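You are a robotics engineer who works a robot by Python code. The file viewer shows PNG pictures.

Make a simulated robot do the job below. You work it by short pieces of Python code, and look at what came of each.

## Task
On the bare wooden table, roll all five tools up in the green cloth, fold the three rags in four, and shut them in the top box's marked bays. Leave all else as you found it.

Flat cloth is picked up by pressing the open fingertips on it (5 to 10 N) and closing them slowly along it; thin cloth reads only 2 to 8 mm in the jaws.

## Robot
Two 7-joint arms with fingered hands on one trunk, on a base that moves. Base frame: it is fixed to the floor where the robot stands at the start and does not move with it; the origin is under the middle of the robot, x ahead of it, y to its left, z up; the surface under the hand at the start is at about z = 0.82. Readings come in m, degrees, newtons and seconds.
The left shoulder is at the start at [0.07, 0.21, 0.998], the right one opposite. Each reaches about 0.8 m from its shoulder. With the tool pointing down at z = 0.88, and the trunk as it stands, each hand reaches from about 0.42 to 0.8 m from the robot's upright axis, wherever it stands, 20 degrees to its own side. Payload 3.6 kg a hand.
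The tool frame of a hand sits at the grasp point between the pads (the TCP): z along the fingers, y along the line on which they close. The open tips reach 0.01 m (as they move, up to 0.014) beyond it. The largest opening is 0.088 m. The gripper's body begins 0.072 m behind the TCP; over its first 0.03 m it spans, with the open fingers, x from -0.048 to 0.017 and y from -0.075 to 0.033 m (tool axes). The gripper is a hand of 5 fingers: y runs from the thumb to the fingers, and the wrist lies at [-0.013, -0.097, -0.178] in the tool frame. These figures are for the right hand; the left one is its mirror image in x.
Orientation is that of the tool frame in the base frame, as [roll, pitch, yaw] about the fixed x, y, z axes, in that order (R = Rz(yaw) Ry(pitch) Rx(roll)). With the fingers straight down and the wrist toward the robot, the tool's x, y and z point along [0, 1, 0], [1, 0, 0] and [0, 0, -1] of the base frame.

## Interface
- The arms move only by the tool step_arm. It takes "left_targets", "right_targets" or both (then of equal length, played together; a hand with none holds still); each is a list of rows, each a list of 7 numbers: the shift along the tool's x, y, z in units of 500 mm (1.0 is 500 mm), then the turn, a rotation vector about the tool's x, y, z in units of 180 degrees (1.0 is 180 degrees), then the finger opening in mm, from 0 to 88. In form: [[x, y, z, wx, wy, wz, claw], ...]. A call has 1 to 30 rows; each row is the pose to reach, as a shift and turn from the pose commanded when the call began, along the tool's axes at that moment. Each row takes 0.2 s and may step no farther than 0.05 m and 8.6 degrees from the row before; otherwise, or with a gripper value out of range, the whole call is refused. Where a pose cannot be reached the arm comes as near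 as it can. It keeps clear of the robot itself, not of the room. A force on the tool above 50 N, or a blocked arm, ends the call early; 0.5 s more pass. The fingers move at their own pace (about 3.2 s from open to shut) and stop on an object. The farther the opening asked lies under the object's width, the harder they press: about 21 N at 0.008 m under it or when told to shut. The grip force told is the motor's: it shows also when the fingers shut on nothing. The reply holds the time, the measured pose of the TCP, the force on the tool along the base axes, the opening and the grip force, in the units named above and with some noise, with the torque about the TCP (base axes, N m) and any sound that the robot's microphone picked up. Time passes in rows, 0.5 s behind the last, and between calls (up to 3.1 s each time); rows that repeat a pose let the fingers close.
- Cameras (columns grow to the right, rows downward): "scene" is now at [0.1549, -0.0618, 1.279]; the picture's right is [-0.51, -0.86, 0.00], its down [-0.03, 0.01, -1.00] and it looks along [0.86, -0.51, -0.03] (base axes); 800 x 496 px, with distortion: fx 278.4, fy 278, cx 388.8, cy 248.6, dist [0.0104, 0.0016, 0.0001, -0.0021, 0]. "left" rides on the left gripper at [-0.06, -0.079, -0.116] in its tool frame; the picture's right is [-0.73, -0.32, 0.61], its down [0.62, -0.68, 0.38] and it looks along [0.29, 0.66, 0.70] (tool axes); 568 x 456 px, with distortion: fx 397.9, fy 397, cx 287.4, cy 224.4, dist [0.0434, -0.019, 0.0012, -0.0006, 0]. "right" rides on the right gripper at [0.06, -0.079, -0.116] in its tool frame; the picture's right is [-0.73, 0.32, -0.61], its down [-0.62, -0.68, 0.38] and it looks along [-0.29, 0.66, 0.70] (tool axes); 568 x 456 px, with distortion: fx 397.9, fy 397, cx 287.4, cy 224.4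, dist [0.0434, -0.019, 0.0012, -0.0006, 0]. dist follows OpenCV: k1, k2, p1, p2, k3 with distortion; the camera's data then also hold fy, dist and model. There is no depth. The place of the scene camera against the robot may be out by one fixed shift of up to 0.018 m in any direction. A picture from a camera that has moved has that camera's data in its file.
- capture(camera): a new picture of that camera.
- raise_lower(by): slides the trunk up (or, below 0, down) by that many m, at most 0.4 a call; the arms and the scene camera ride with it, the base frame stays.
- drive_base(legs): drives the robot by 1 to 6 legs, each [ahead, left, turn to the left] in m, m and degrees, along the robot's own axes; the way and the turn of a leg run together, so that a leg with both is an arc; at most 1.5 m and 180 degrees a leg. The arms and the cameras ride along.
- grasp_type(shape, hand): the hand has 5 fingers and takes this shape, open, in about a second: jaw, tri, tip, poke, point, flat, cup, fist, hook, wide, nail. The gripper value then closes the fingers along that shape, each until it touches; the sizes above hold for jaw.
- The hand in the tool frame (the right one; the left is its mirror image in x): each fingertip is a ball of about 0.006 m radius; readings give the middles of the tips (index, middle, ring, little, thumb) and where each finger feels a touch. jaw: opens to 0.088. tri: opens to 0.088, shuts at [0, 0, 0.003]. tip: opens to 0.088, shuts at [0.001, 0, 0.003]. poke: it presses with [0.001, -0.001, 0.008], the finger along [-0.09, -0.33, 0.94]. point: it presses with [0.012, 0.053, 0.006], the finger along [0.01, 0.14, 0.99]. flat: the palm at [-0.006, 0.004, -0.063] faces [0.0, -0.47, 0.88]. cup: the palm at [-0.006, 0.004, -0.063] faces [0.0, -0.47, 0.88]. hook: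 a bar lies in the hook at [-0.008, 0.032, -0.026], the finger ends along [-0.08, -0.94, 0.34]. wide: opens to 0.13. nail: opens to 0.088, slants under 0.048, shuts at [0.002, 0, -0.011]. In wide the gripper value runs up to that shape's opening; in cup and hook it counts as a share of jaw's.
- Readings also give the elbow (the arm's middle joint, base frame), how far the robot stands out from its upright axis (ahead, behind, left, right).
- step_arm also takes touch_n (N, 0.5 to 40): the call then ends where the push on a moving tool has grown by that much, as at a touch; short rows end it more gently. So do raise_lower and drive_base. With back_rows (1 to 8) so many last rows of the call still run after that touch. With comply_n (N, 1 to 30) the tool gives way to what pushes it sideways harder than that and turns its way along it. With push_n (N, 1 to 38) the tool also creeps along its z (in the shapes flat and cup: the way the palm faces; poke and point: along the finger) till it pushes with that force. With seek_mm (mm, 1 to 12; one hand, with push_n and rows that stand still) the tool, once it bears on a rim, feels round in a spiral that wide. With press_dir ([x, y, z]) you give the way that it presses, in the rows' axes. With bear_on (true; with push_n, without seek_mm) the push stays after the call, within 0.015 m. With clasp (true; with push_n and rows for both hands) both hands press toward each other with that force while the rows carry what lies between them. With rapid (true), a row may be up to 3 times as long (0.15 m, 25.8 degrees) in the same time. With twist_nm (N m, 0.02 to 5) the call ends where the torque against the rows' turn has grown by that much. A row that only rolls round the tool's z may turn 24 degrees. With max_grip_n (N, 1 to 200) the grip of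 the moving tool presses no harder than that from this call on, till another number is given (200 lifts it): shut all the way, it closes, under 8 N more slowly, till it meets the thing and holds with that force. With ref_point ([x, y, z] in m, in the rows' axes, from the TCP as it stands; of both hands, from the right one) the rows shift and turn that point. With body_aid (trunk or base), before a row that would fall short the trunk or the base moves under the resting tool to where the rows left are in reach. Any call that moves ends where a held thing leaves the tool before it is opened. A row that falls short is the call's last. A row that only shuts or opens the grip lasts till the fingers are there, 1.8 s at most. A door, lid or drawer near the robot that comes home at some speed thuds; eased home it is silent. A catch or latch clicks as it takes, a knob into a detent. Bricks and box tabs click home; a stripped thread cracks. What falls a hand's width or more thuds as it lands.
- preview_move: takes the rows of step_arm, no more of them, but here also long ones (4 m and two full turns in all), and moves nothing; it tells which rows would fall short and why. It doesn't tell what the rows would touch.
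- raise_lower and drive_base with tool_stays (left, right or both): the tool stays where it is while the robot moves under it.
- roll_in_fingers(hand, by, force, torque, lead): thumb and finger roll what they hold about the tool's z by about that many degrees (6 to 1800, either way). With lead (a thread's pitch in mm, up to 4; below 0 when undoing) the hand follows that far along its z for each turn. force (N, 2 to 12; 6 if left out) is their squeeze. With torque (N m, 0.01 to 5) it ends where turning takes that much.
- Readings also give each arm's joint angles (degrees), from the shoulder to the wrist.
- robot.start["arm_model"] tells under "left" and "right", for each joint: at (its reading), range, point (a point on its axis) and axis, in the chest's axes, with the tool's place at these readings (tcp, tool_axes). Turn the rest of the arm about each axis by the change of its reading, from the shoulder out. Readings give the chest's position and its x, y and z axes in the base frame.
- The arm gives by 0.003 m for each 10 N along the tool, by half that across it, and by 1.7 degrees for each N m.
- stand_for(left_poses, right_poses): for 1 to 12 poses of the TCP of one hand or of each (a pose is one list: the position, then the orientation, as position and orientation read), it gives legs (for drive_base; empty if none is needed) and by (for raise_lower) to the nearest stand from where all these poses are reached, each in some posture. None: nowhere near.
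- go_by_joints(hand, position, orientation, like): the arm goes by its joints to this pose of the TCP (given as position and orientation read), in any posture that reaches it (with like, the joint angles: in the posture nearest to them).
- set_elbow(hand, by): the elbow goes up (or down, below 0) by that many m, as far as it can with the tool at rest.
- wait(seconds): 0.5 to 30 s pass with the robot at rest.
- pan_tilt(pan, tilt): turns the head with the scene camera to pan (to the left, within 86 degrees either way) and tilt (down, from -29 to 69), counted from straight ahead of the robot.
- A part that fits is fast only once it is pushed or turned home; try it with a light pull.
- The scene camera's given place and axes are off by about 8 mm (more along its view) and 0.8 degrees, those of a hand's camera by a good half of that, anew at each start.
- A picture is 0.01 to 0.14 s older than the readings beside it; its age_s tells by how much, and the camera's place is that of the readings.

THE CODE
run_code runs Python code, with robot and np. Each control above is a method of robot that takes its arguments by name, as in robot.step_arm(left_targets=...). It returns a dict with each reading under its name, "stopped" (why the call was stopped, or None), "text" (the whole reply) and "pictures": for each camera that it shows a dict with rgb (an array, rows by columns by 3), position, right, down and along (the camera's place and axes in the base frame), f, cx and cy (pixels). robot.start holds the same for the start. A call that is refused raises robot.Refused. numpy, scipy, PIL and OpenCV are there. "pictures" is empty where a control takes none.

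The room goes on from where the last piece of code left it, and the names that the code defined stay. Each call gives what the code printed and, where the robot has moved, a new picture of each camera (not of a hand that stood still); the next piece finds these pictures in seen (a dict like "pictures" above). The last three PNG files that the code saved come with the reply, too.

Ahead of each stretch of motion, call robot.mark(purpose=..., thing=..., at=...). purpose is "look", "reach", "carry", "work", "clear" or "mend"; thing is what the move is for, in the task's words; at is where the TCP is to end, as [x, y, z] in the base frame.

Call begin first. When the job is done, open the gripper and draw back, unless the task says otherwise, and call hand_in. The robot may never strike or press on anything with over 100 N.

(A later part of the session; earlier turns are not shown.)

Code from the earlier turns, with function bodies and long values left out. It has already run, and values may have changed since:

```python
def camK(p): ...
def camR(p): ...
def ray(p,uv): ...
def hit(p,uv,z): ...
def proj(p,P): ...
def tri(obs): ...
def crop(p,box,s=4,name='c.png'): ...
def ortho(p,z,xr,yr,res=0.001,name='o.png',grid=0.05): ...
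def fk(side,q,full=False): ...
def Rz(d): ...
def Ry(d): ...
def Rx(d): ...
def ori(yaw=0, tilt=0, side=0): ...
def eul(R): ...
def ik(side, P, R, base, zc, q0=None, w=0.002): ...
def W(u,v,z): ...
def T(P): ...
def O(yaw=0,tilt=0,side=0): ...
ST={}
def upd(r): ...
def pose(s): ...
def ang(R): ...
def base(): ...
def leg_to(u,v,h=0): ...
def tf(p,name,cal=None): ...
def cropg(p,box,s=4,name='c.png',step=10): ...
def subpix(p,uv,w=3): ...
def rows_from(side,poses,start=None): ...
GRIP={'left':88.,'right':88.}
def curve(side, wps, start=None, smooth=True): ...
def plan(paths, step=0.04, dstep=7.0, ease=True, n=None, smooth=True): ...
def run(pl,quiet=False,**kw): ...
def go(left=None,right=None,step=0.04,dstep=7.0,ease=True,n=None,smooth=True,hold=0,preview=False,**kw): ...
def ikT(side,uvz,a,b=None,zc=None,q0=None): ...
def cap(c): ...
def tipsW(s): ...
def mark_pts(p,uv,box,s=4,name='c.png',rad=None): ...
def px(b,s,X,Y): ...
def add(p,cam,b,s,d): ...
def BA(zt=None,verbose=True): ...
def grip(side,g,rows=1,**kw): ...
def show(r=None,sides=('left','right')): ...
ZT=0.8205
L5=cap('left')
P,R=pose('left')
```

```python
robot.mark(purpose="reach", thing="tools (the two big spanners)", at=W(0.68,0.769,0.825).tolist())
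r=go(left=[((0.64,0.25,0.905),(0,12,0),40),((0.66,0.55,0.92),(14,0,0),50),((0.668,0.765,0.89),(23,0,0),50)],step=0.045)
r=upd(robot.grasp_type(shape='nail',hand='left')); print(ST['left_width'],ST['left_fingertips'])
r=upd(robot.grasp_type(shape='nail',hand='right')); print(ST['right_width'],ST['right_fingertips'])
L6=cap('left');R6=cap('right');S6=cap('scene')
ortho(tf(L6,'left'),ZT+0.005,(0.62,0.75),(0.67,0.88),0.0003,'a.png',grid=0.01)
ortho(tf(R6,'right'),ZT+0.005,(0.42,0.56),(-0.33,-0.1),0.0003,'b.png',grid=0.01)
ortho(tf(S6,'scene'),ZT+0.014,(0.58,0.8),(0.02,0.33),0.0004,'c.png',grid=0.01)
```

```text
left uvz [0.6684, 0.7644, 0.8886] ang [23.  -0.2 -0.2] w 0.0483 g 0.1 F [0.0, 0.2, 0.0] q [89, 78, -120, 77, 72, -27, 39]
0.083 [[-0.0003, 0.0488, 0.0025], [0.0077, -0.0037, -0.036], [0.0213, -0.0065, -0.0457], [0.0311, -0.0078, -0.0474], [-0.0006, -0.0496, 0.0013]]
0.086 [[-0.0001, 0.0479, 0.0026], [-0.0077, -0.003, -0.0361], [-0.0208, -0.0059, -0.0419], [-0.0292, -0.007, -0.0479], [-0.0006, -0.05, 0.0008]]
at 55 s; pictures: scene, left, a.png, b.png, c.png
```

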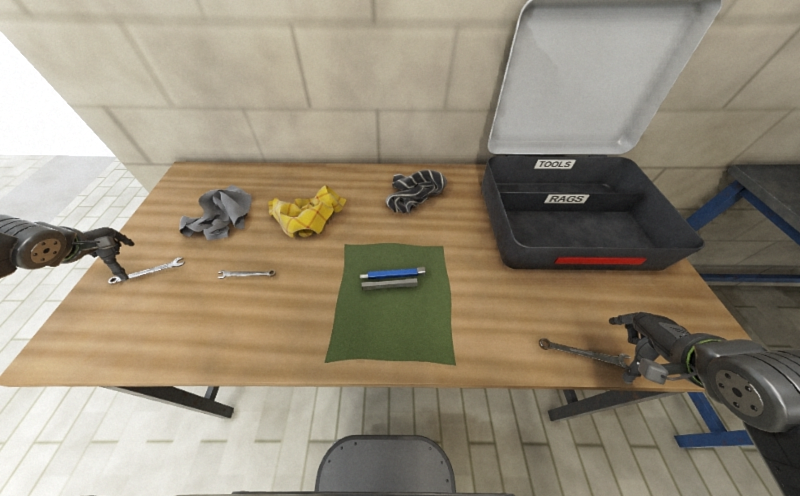

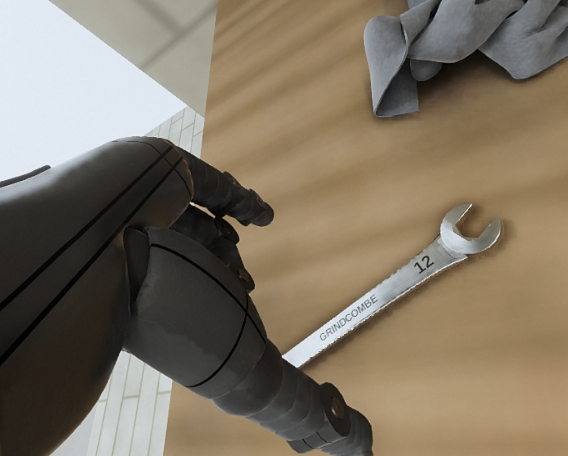

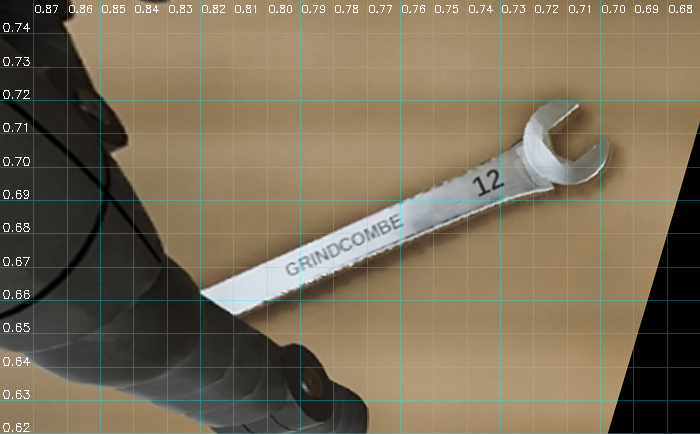

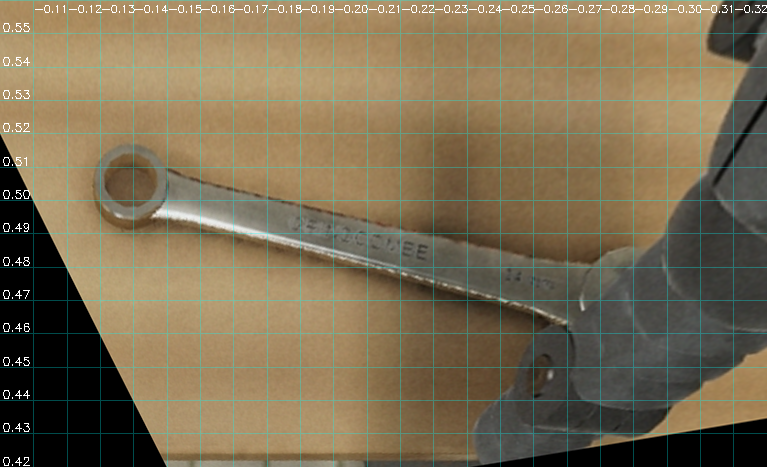

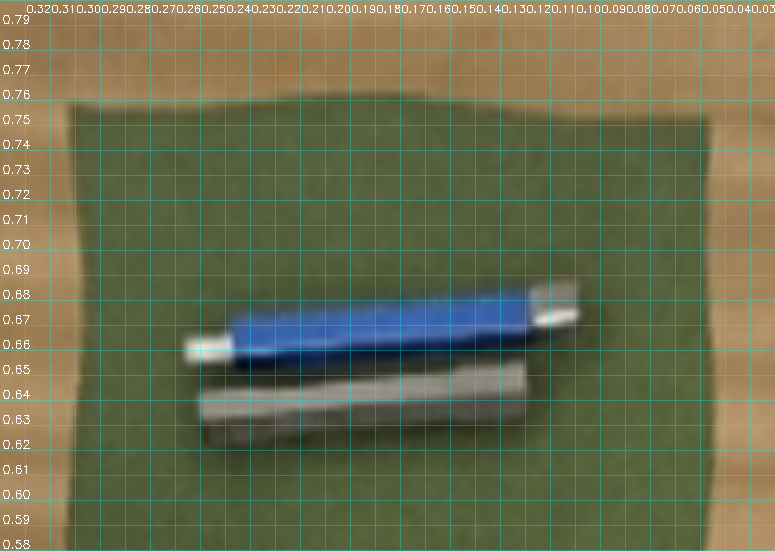

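```python
GRIP['left']=GRIP['right']=85
r=go(left=[((0.676,0.767,0.862),(23.5,0,0),24),((0.6805,0.767,0.842),None,24)],right=[((0.48,-0.218,0.87),(-13.3,0,0),25),((0.4828,-0.219,0.842),None,25)],n=8,hold=5)
for s in('left','right'): print(ST[s+'_fingertips'][0],ST[s+'_fingertips'][4],T(tipsW(s))[[0,4]])
```

```text
left uvz [0.6809, 0.767, 0.842] ang [23.4  0.2  0. ] w 0.0243 g 0.1 F [0.3, -0.1, -0.1] q [80, 71, -120, 67, 73, -19, 42]
right uvz [0.4827, -0.2202, 0.8421] ang [-13.6  -0.1   0. ] w 0.0252 g 0.1 F [0.3, 0.2, 0.5] q [-41, 34, 26, 127, 31, -58, 19]
   {'left_mean force': [0.22, 0.06, -0.18], 'right_mean force': [0.36, 0.29, 0.21]}
[-0.0016, 0.0179, -0.012] [-0.0021, -0.0192, -0.0117] [[0.698 0.773 0.854]
 [0.664 0.757 0.854]]
[0.0018, 0.0196, -0.0099] [0.0015, -0.0201, -0.0118] [[ 0.502 -0.223  0.852]
 [ 0.464 -0.214  0.854]]
at 59 s; pictures: scene, right, left
```

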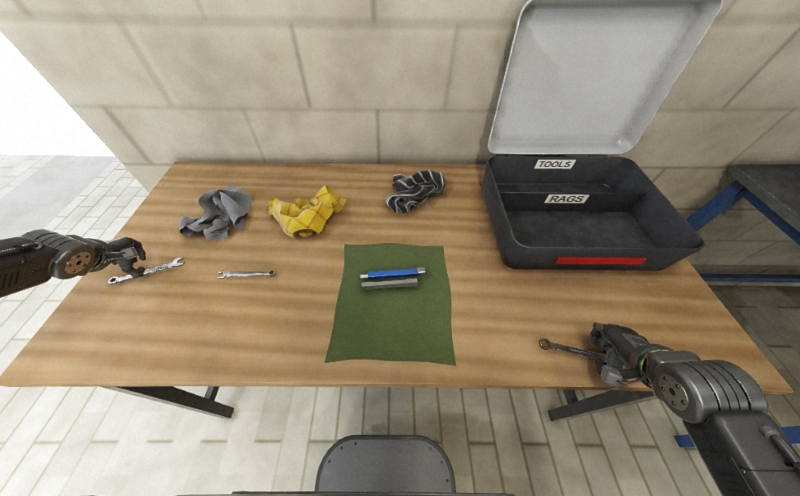

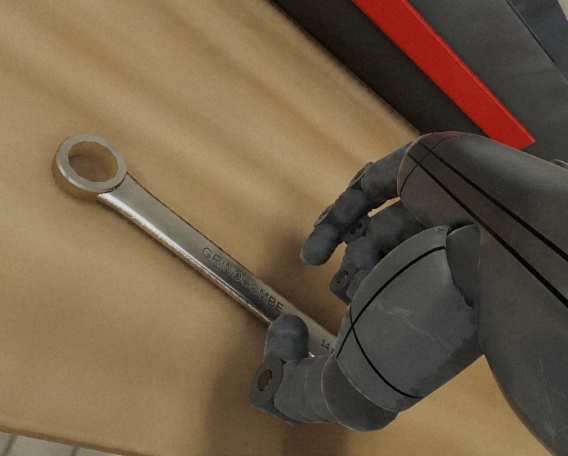

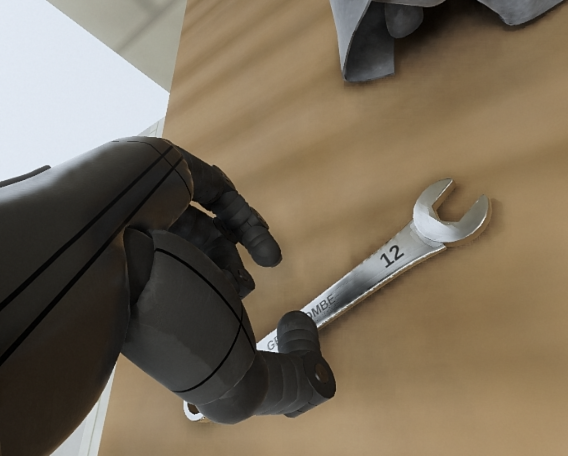

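```python
r=go(left=[((0.6805,0.767,0.8205),)],right=[((0.4828,-0.219,0.8205),)],step=0.012)
r=upd(robot.step_arm(left_targets=[[0,0,0,0,0,0,24]]*7,right_targets=[[0,0,0,0,0,0,25]]*7,push_n=3)); show(r)
```

```text
left uvz [0.6799, 0.7677, 0.82] ang [23.4  0.2  0. ] w 0.0243 g 0.0 F [0.2, -0.1, 0.2] q [76, 68, -120, 64, 74, -16, 43]
right uvz [0.483, -0.219, 0.8203] ang [-13.6  -0.1  -0.1] w 0.0252 g 0.0 F [0.5, 0.1, 0.2] q [-40, 33, 24, 124, 29, -55, 18]
left uvz [0.6804, 0.7672, 0.8147] ang [23.5  0.3  0. ] w 0.0247 g 0.1 F [-0.2, 1.3, 4.1] q [75, 67, -120, 62, 74, -15, 44]
   touch [[-0.0046, 0.0152, -0.0051], None, None, None, [-0.0019, -0.0186, -0.0041]]
right uvz [0.4831, -0.2193, 0.8146] ang [-13.3   0.1  -0.1] w 0.0255 g 0.1 F [1.8, -0.4, 2.9] q [-40, 32, 23, 123, 29, -54, 18]
   touch [[0.0046, 0.016, -0.0046], None, None, None, None]
   {'left_mean force': [0.07, 0.31, 1.22], 'right_mean force': [0.86, -0.01, 1.21]}
at 62 s; pictures: scene, right, left
```

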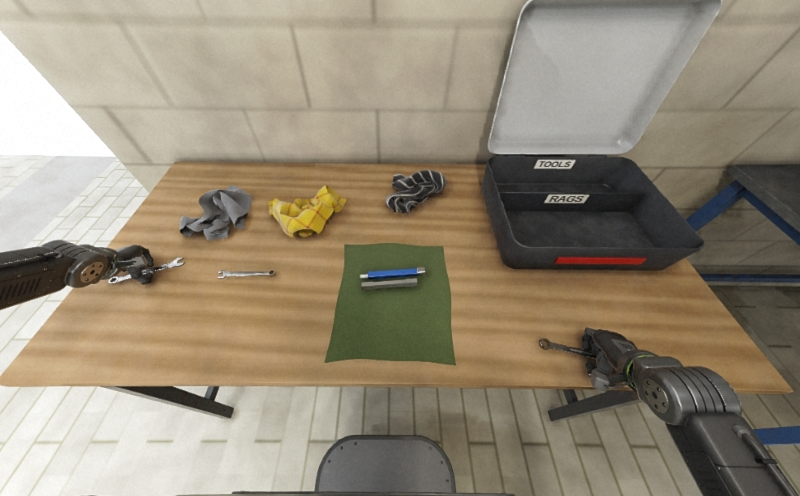

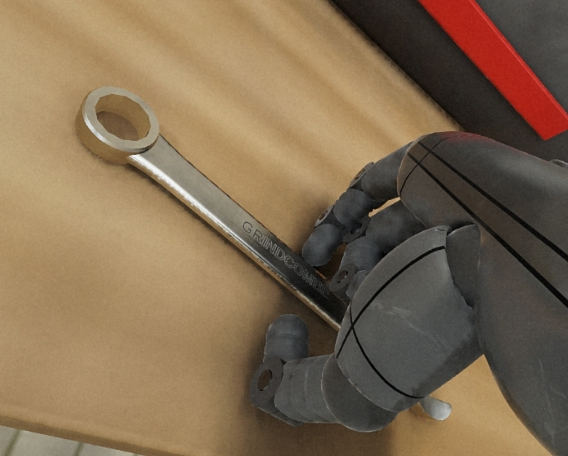

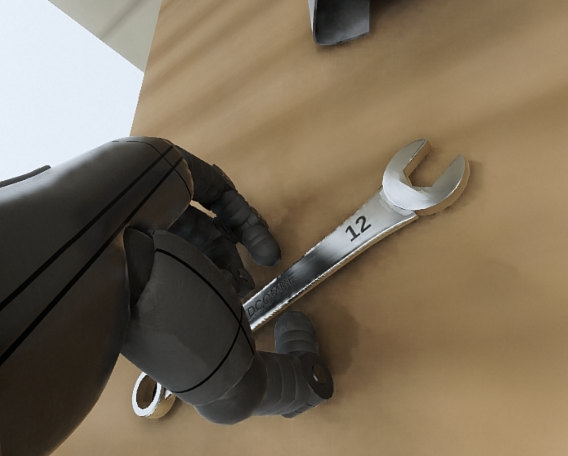

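```python
ZT=0.820
r=grip(['left','right'],0,rows=2,push_n=3,max_grip_n=8)
robot.mark(purpose="carry", thing="tools (the two big spanners)", at=W(0.655,0.175,0.84).tolist())
pl=T(pose('left')[0]);pr=T(pose('right')[0])
r=go(left=[(pl+[0,0,0.03],)],right=[(pr+[0,0,0.03],)],step=0.008,ease=False)
```

```text
left uvz [0.6803, 0.7671, 0.8148] ang [23.4  0.2  0. ] w 0.0088 g 5.2 F [0.2, -0.8, 2.8] q [75, 67, -120, 62, 75, -15, 43]
   touch [[-0.0033, 0.0054, -0.0091], None, None, None, [-0.002, -0.0082, -0.0101]]
right uvz [0.4826, -0.2191, 0.8146] ang [-13.2  -0.   -0.1] w 0.0099 g 7.9 F [0.8, 0.1, 2.8] q [-40, 32, 23, 123, 29, -54, 18]
   touch [[0.002, 0.006, -0.0097], None, None, None, [0.0016, -0.009, -0.0105]]
   {'left_mean force': [0.49, -0.55, 2.91], 'right_mean force': [0.78, 0.1, 2.78]}
left uvz [0.6803, 0.7669, 0.844] ang [23.4  0.2  0. ] w 0.0041 g 8.2 F [-0.2, 0.0, -0.6] q [80, 71, -119, 68, 73, -20, 42]
   touch [[-0.003, 0.0033, -0.0106], None, None, None, [-0.0007, -0.0082, -0.0047]]
right uvz [0.4833, -0.2188, 0.8432] ang [-13.2  -0.   -0.1] w 0.008 g 5.1 F [0.9, 0.3, -1.0] q [-41, 34, 26, 128, 31, -58, 19]
   touch [[0.0021, 0.0052, -0.0076], None, None, None, [0.0018, -0.0083, -0.0064]]
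at 66 s; pictures: scene, right, left
```

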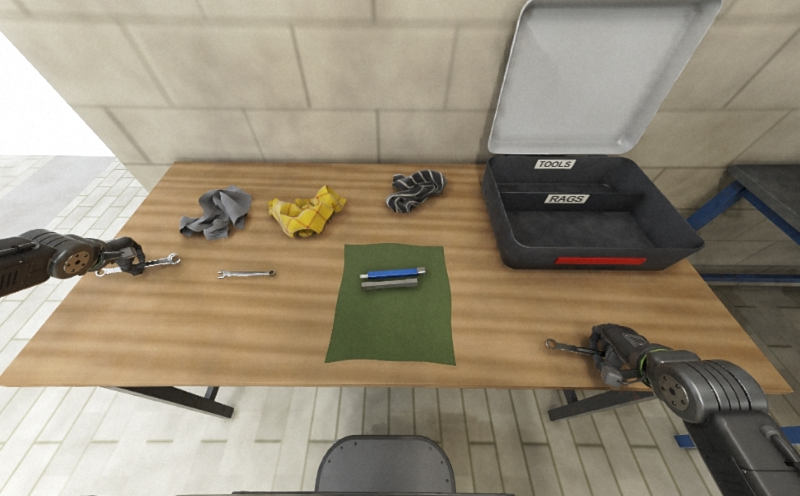

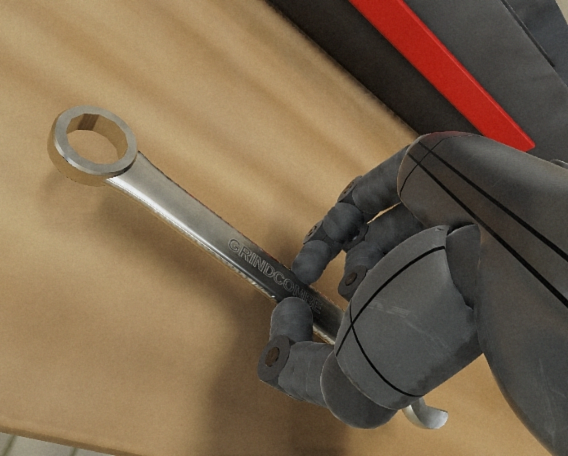

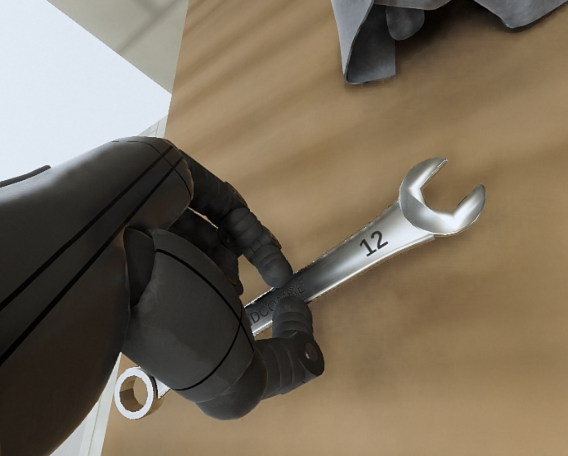

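```python
def cur(): return {k:tf(v,k) for k,v in seen.items()}
c=cur()
crop(seen['scene'],(520,320,660,390),8,'a.png'); crop(seen['scene'],(80,235,200,290),8,'b.png')
print(tri([(c['scene'],(550,344)),(c['right'],(96,136))]))
print(tri([(c['scene'],(174,258.5)),(c['left'],(443,197))]))
print(tri([(c['scene'],(99,273)),(c['left'],(133,392))]))
print(T(tipsW('left'))[[0,4]],T(tipsW('right'))[[0,4]])
```

```text
(array([ 0.495, -0.134,  0.852]), [[0.6, -1.1], [-7.5, 3.9]])
(array([0.701, 0.706, 0.847]), [[0.0, -0.1], [0.1, 0.6]])
(array([0.652, 0.845, 0.856]), [[0.3, 0.3], [-1.7, -0.8]])
[[0.687 0.767 0.855]
 [0.67  0.761 0.855]] [[ 0.493 -0.216  0.853]
 [ 0.472 -0.215  0.855]]
at 66 s; pictures: a.png, b.png
```

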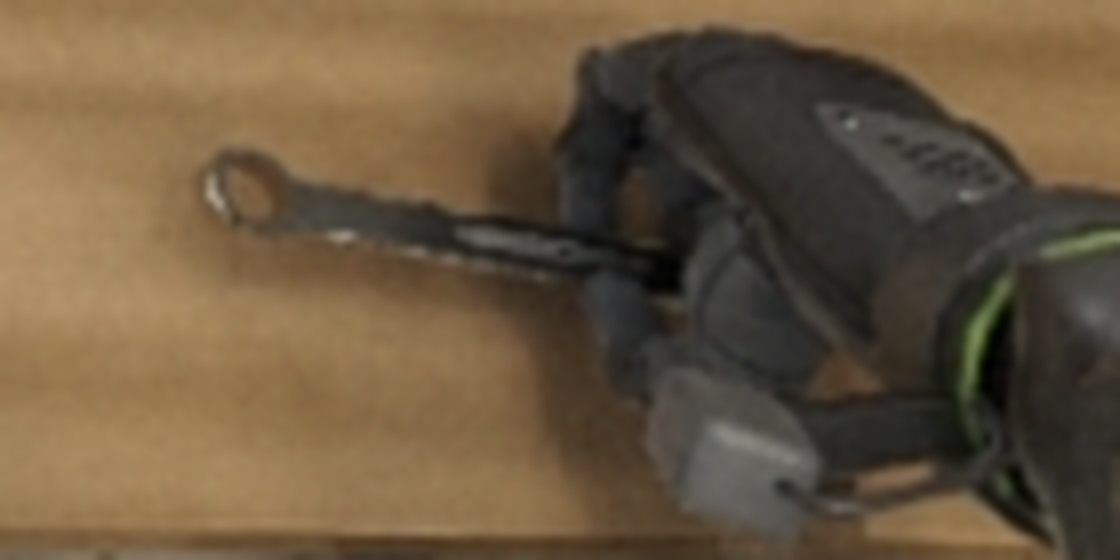

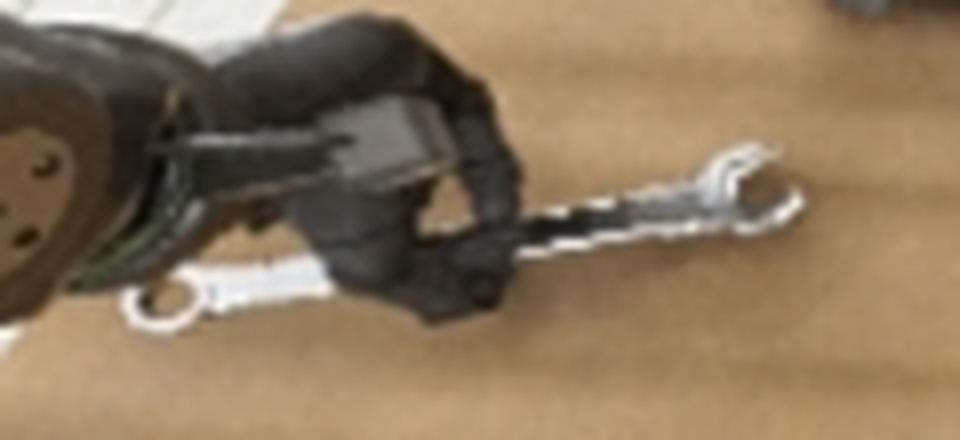

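```python
Lw=[((0.675,0.74,0.856),(22,0,0)),((0.64,0.62,0.862),(15,0,0)),((0.62,0.5,0.866),(10,0,0)),((0.62,0.47,0.866),(8,0,0))]
Rw=[((0.49,-0.19,0.866),(-12,0,0)),((0.56,-0.02,0.878),(-6,0,0)),((0.645,0.15,0.872),(-1,0,0)),((0.654,0.175,0.853),(-0.5,0,0))]
go(left=Lw,right=Rw,step=0.028,preview=True)
r=go(left=Lw,right=Rw,step=0.028)
R7=cap('right')
ortho(tf(R7,'right'),ZT+0.022,(0.6,0.74),(0.06,0.3),0.0003,'a.png',grid=0.01)
ortho(tf(R7,'right'),T(pose('right')[0])[2]+0.01,(0.6,0.74),(0.06,0.3),0.0003,'b.png',grid=0.01)
```

```text
17 rows; every row is in reach
left fingertips at the last pose, as now bent (base frame): [[0.583, 0.521, 0.877], [0.573, 0.529, 0.915], [0.568, 0.543, 0.92], [0.565, 0.552, 0.925], [0.566, 0.518, 0.877]]
right fingertips at the last pose, as now bent (base frame): [[0.646, 0.234, 0.864], [0.634, 0.222, 0.9], [0.634, 0.209, 0.906], [0.633, 0.199, 0.911], [0.625, 0.232, 0.866]]
left uvz [0.6206, 0.4707, 0.8656] ang [ 8.1 -0.1  0. ] w 0.0037 g 8.3 F [-0.4, 0.5, -0.7] q [78, 68, -114, 121, 24, -56, 90]
   touch [[-0.0031, 0.0036, -0.0099], None, None, None, [-0.0004, -0.0078, -0.0051]]
right uvz [0.655, 0.1742, 0.8535] ang [-1.   0.  -0.1] w 0.0078 g 4.7 F [0.5, -0.1, -0.7] q [74, 22, -108, 103, 30, -74, 100]
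   touch [[0.002, 0.0055, -0.0082], None, None, None, [0.0026, -0.0087, -0.0069]]
at 70 s; pictures: scene, right, left, a.png, b.png
```

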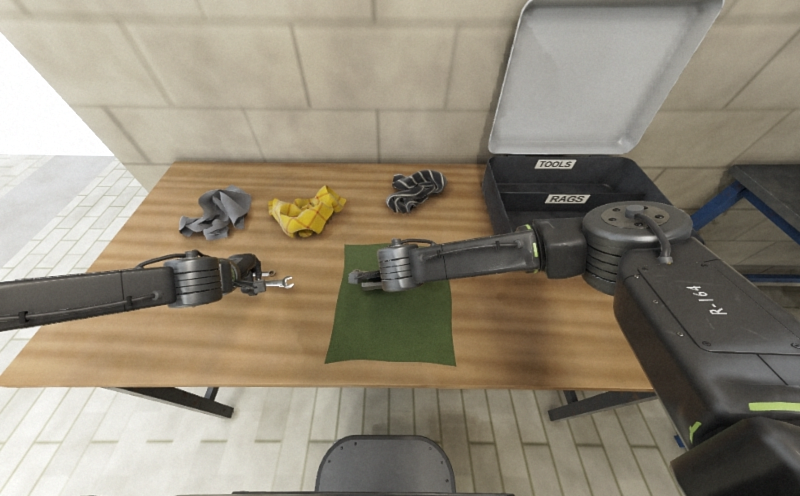

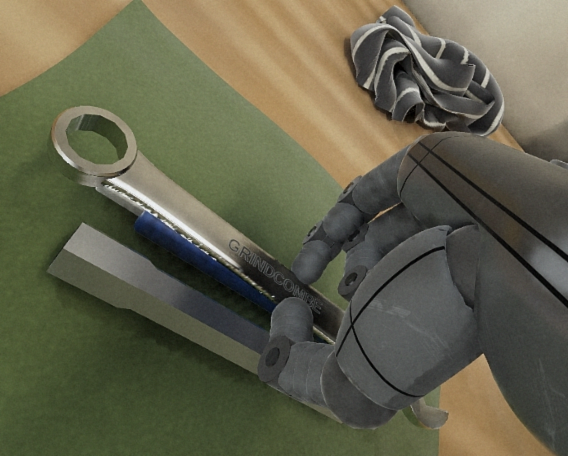

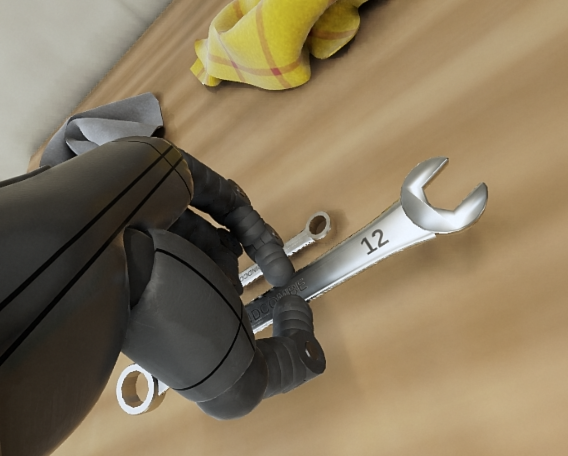

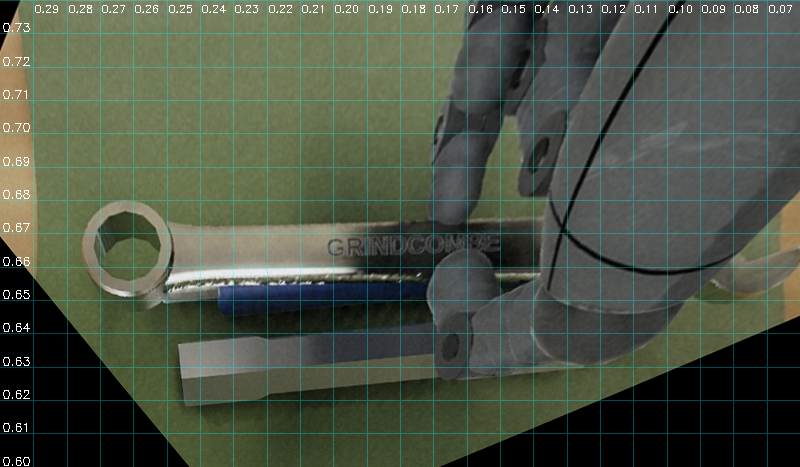

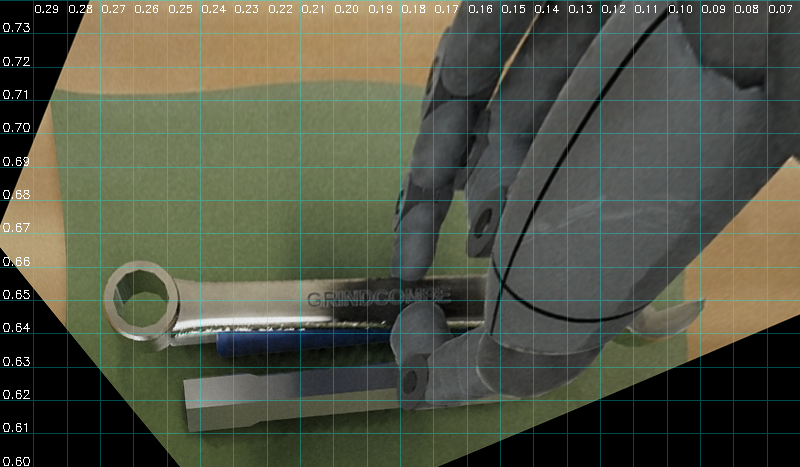

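```python
r=go(right=[((0.655,0.175,0.845),(2,0,0)),((0.655,0.175,0.826),)],step=0.006,ease=False,touch_n=3)
```

```text
STOPPED: stopped in row 5 (right hand): the force on the tool changed by as much as was asked; the commanded pose now lies on the row's line, as far along as the tool go
right uvz [0.6555, 0.1754, 0.8342] ang [ 2.3 -0.1  0.2] w 0.0078 g 4.7 F [0.4, 0.4, 0.1] q [72, 22, -108, 101, 28, -70, 98]
   touch [[0.0031, 0.0057, -0.0096], None, None, None, [0.0024, -0.0091, -0.0059]]
at 72 s; pictures: scene, right
```

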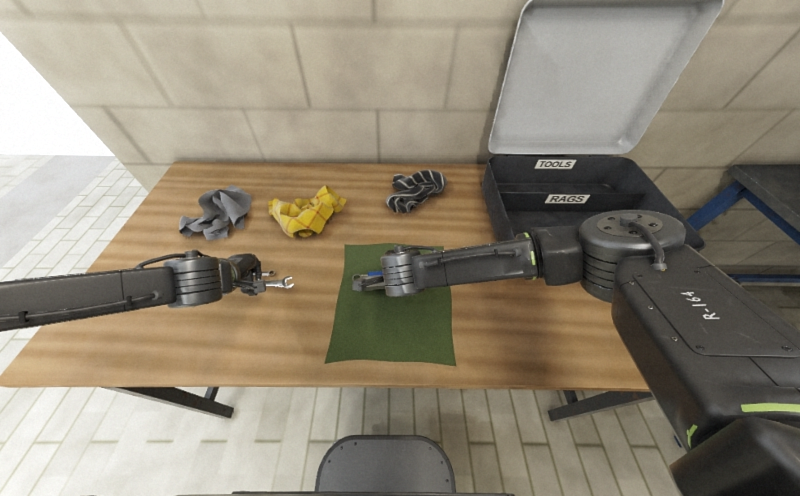

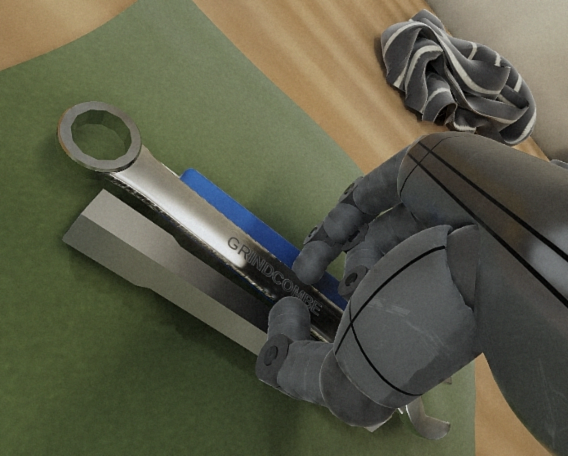

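```python
robot.mark(purpose="clear", thing="tool (right spanner)", at=W(0.62,-0.03,0.93).tolist())
r=go(right=[((0.6555,0.1754,0.836),None,22)],n=2,hold=2)
r=go(right=[((0.654,0.17,0.865),None,26),((0.63,0.05,0.92),None,30),((0.61,-0.04,0.94),(4,0,0),30)],step=0.035)
S7=cap('scene')
ortho(tf(S7,'scene'),ZT+0.022,(0.6,0.74),(0.06,0.3),0.0003,'a.png',grid=0.01)
robot.mark(purpose="carry", thing="tool (left big spanner)", at=W(0.655,0.17,0.842).tolist())
r=go(left=[((0.635,0.35,0.876),),((0.652,0.19,0.874),),((0.654,0.172,0.858),(8,0,0))],step=0.028)
L7=cap('left')
ortho(tf(L7,'left'),ZT+0.024,(0.6,0.74),(0.06,0.3),0.0003,'b.png',grid=0.01)
ortho(tf(L7,'left'),T(pose('left')[0])[2]+0.008,(0.6,0.74),(0.06,0.3),0.0003,'c.png',grid=0.01)
```

```text
right uvz [0.655, 0.1752, 0.8359] ang [ 2.3 -0.1  0.2] w 0.0224 g 0.0 F [0.6, 0.4, -0.1] q [72, 22, -108, 101, 28, -70, 98]
   {'right_mean force': [0.46, 0.34, -0.12]}
right uvz [0.6096, -0.0401, 0.9403] ang [4.2 0.2 0.2] w 0.0296 g 0.1 F [0.1, 0.6, -0.3] q [87, 69, -111, 131, 35, -59, 77]
left uvz [0.6544, 0.1729, 0.8585] ang [ 8.1 -0.2  0.1] w 0.0039 g 8.3 F [0.1, 0.1, -0.7] q [85, 10, -120, 99, 42, -73, 116]
   touch [[-0.0028, 0.0024, -0.0091], None, None, None, [-0.0006, -0.0083, -0.0047]]
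at 79 s; pictures: scene, right, left, a.png, b.png, c.png
```

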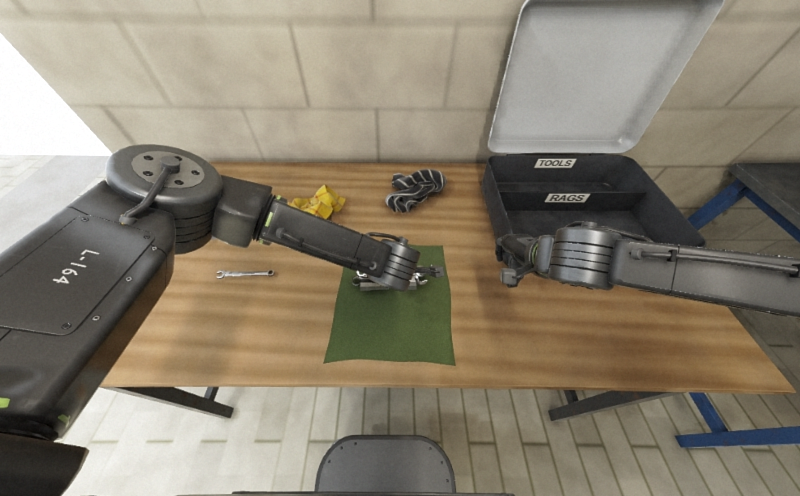

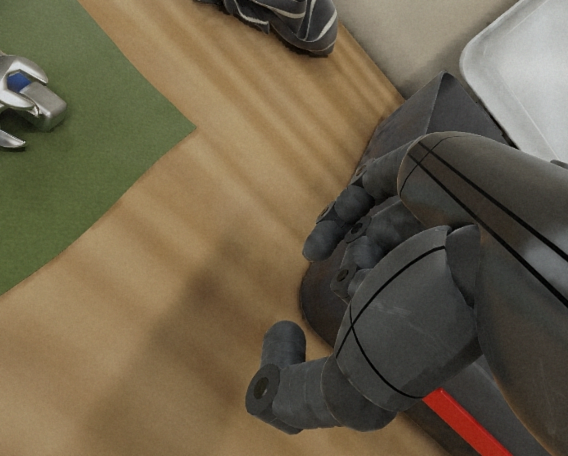

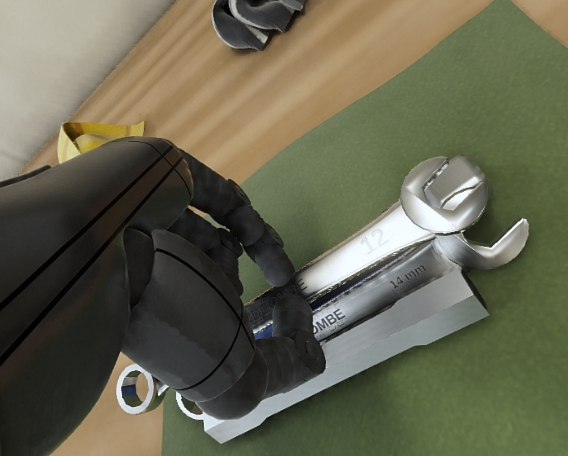

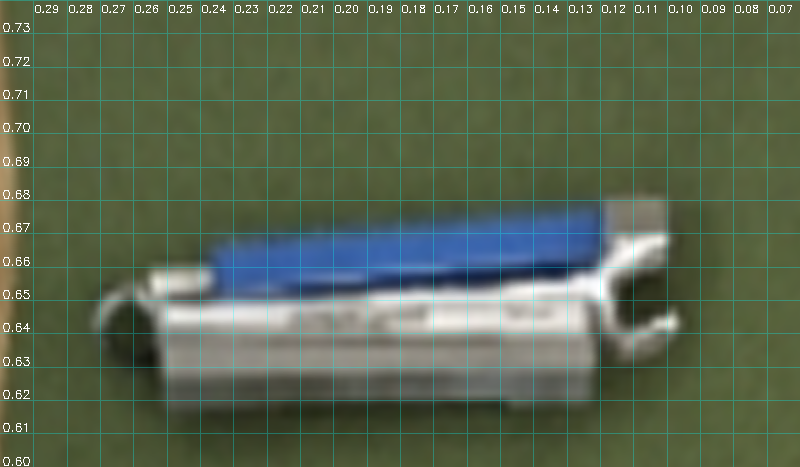

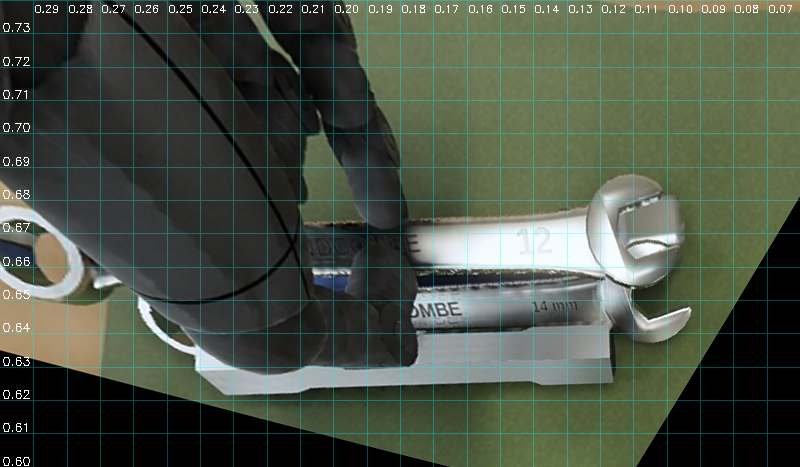

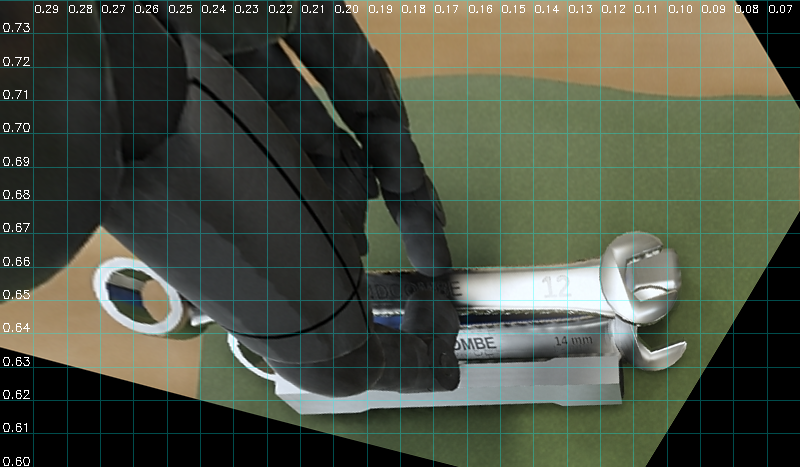

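```python
r=go(left=[((0.655,0.168,0.85),(9.5,0,0)),((0.655,0.168,0.83),)],step=0.006,ease=False,touch_n=3)
p=T(pose('left')[0])
robot.mark(purpose="clear", thing="tool (left big spanner)", at=W(0.655,0.18,0.88).tolist())
r=go(left=[(p+[0,0,0.002],None,21)],n=2,hold=2)
robot.mark(purpose="reach", thing="tool (small spanner)", at=W(0.669,0.532,0.815).tolist())
r=go(left=[((0.655,0.18,0.872),None,22),((0.66,0.35,0.89),(5,0,0)),((0.665,0.52,0.865),(2.5,0,0)),((0.668,0.531,0.845),(2.5,0,0),21)],step=0.038)
L8=cap('left');S8=cap('scene')
ortho(tf(L8,'left'),ZT+0.004,(0.62,0.72),(0.44,0.62),0.00025,'a.png',grid=0.01)
ortho(tf(S8,'scene'),ZT+0.024,(0.6,0.74),(0.06,0.3),0.0003,'b.png',grid=0.01)
```

```text
STOPPED: stopped in row 5 (left hand): the force on the tool changed by as much as was asked; the commanded pose now lies on the row's line, as far along as the tool got
left uvz [0.6549, 0.1682, 0.8338] ang [9.2 0.3 0. ] w 0.0049 g 4.8 F [0.1, 0.2, -0.6] q [82, 8, -120, 95, 39, -73, 118]
   touch [[0.0005, 0.0047, -0.0052], None, None, None, [0.0005, -0.0067, -0.0062]]
left uvz [0.6547, 0.1683, 0.8364] ang [9.2 0.4 0.1] w 0.0214 g 0.0 F [0.2, 0.0, -0.4] q [82, 8, -120, 95, 39, -73, 118]
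   {'left_mean force': [-0.05, 0.04, -0.27]}
left uvz [0.6673, 0.5306, 0.8434] ang [ 2.7 -0.2 -0.4] w 0.0214 g 0.0 F [0.0, -0.1, 0.5] q [85, 67, -123, 104, 31, -35, 78]
at 87 s; pictures: scene, left, a.png, b.png
```

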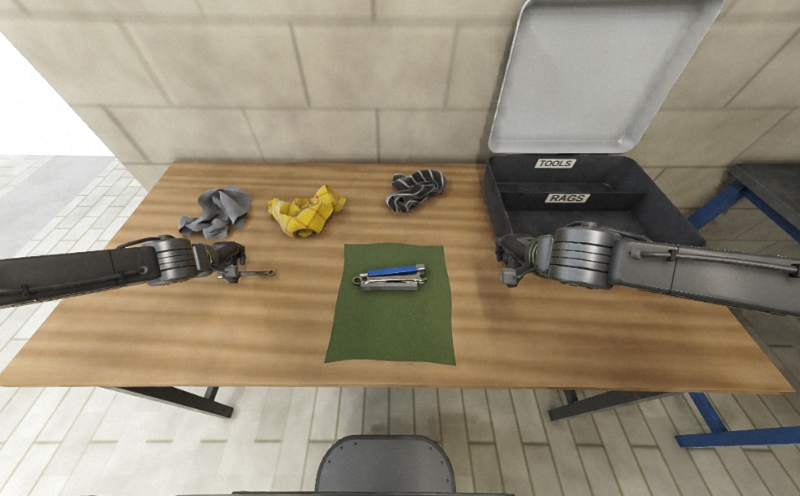

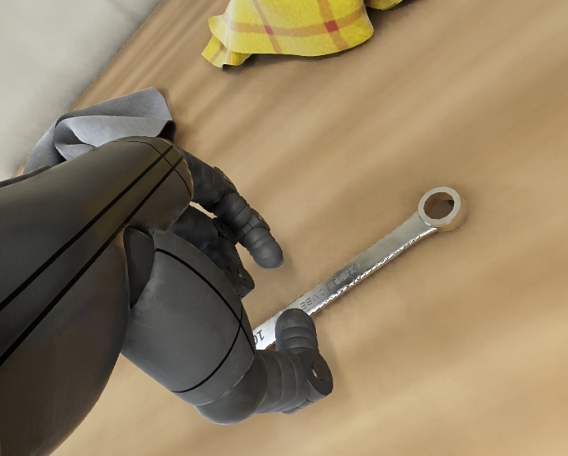

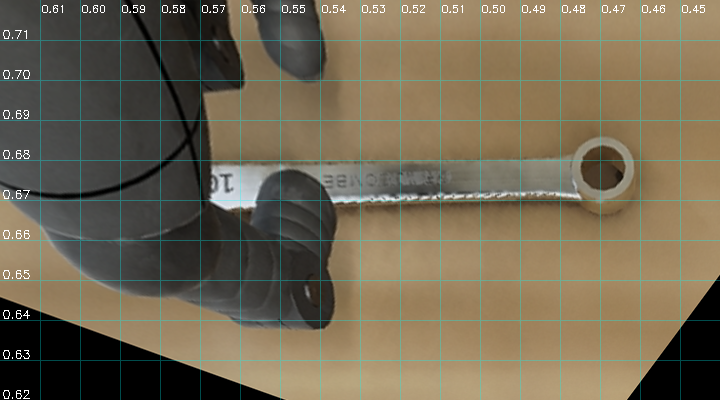

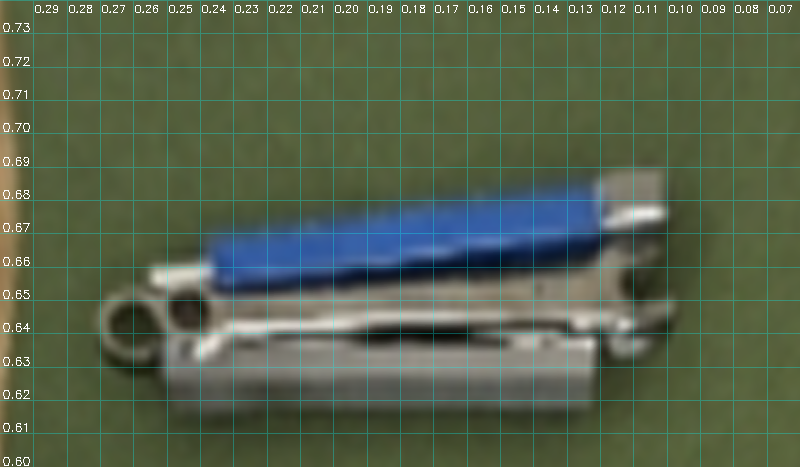

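```python
r=go(left=[((0.6745,0.536,0.818),(2,0,0))],step=0.012)
r=upd(robot.step_arm(left_targets=[[0,0,0,0,0,0,21]]*5,push_n=3)); show(r,('left',))
r=grip('left',0,rows=2,push_n=3,max_grip_n=6)
robot.mark(purpose="carry", thing="tool (small spanner)", at=W(0.652,0.18,0.842).tolist())
p=T(pose('left')[0])
r=go(left=[(p+[0,0,0.024],)],step=0.008,ease=False)
if ST['left_width']>0.002:
    r=go(left=[((0.672,0.5,0.858),),((0.66,0.33,0.876),),((0.654,0.2,0.872),),((0.653,0.182,0.858),(3,0,0))],step=0.028)
L8=cap('left')
ortho(tf(L8,'left'),ZT+0.024,(0.6,0.74),(0.06,0.3),0.0003,'b.png',grid=0.01)
ortho(tf(L8,'left'),T(pose('left')[0])[2]+0.008,(0.6,0.74),(0.06,0.3),0.0003,'c.png',grid=0.01)
```

```text
left uvz [0.6739, 0.5362, 0.8176] ang [1.8 0.1 0. ] w 0.0214 g 0.0 F [-0.1, 0.4, 0.1] q [81, 65, -122, 99, 28, -32, 81]
left uvz [0.6749, 0.5361, 0.8152] ang [1.8 0.3 0. ] w 0.0219 g 0.0 F [0.8, 0.9, 2.9] q [80, 64, -122, 98, 27, -31, 81]
   touch [[-0.005, 0.0142, -0.0047], None, None, None, None]
   {'left_mean force': [0.13, 0.51, 1.36]}
left uvz [0.6745, 0.5362, 0.8152] ang [1.8 0.2 0. ] w 0.0063 g 4.8 F [0.5, 1.3, 3.6] q [80, 64, -122, 98, 27, -31, 81]
   touch [[-0.0035, 0.0043, -0.0088], None, None, None, [-0.0021, -0.0068, -0.0093]]
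   {'left_mean force': [0.5, 0.8, 2.99]}
left uvz [0.6749, 0.536, 0.8385] ang [1.8 0.1 0. ] w 0.0041 g 5.8 F [0.2, 0.3, -0.5] q [84, 66, -122, 101, 32, -33, 77]
   touch [[-0.0025, 0.0012, -0.0089], None, None, None, [-0.0034, -0.0069, -0.0055]]
left uvz [0.6538, 0.1816, 0.8572] ang [ 3.2 -0.2 -0.1] w 0.0037 g 5.7 F [-0.2, 0.3, -0.1] q [82, 14, -116, 101, 37, -72, 110]
   touch [[-0.0031, 0.0026, -0.0089], None, None, None, [-0.0026, -0.0069, -0.0049]]
at 97 s; pictures: scene, left, b.png, c.png
```

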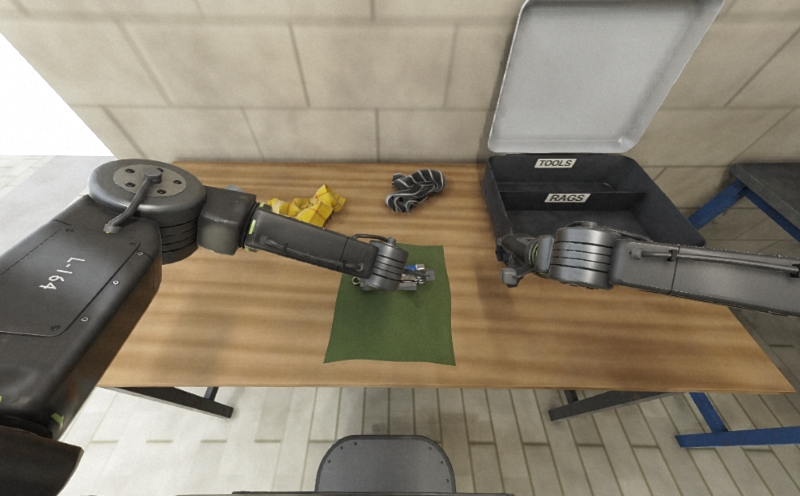

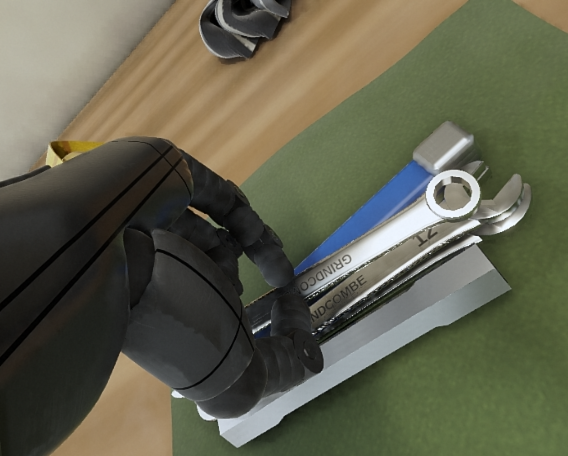

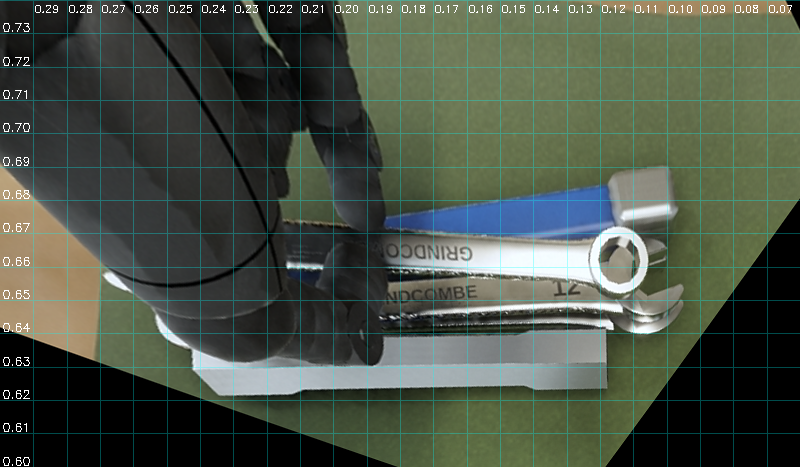

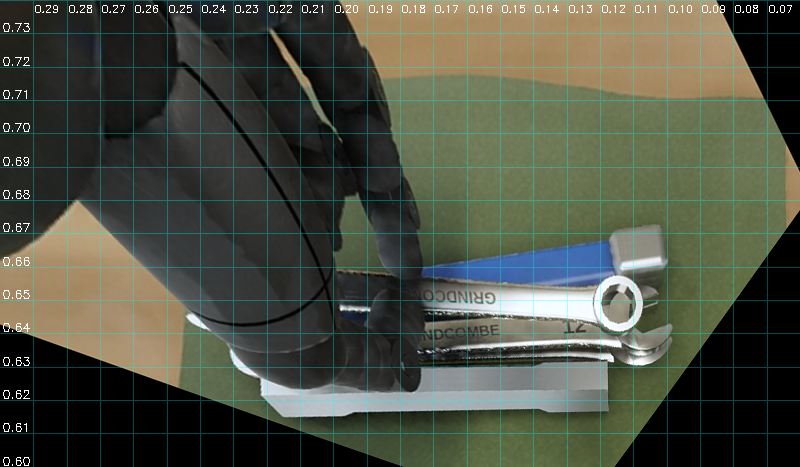

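```python
r=go(left=[((0.657,0.184,0.85),(10,0,0)),((0.657,0.184,0.83),)],step=0.006,ease=False,touch_n=3)
p=T(pose('left')[0])
robot.mark(purpose="clear", thing="tool (small spanner)", at=W(0.70,0.28,0.91).tolist())
r=go(left=[(p+[0,0,0.002],None,19)],n=2,hold=2)
r=go(left=[((0.658,0.188,0.872),None,22),((0.68,0.25,0.905),(0,0,0),30),((0.70,0.30,0.91),(-10,0,0),36)],step=0.035)
L9=cap('left');S9=cap('scene')
ortho(tf(L9,'left'),ZT+0.003,(0.66,0.86),(0.02,0.36),0.0003,'b.png',grid=0.01)
ortho(tf(S9,'scene'),ZT+0.02,(0.6,0.74),(0.06,0.3),0.0003,'a.png',grid=0.01)
```

```text
STOPPED: stopped in row 5 (left hand): the force on the tool changed by as much as was asked; the commanded pose now lies on the row's line, as far along as the tool got
left uvz [0.6573, 0.1845, 0.8365] ang [9.7 0.3 0.5] w 0.0044 g 5.5 F [0.2, 0.5, 0.0] q [82, 11, -120, 97, 38, -74, 117]
   touch [[-0.0014, 0.006, -0.0051], None, None, None, [-0.0042, -0.0062, -0.0083]]
left uvz [0.6572, 0.1849, 0.8384] ang [9.7 0.3 0.5] w 0.0184 g 0.0 F [-0.3, 0.1, -0.5] q [82, 11, -119, 97, 38, -74, 117]
   {'left_mean force': [-0.16, 0.07, -0.37]}
left uvz [0.6991, 0.3002, 0.9099] ang [-9.9 -0.2 -0.2] w 0.0366 g 0.1 F [-0.3, 0.0, -0.4] q [98, 36, -124, 108, 42, -49, 88]
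at 102 s; pictures: scene, left, b.png, a.png
```

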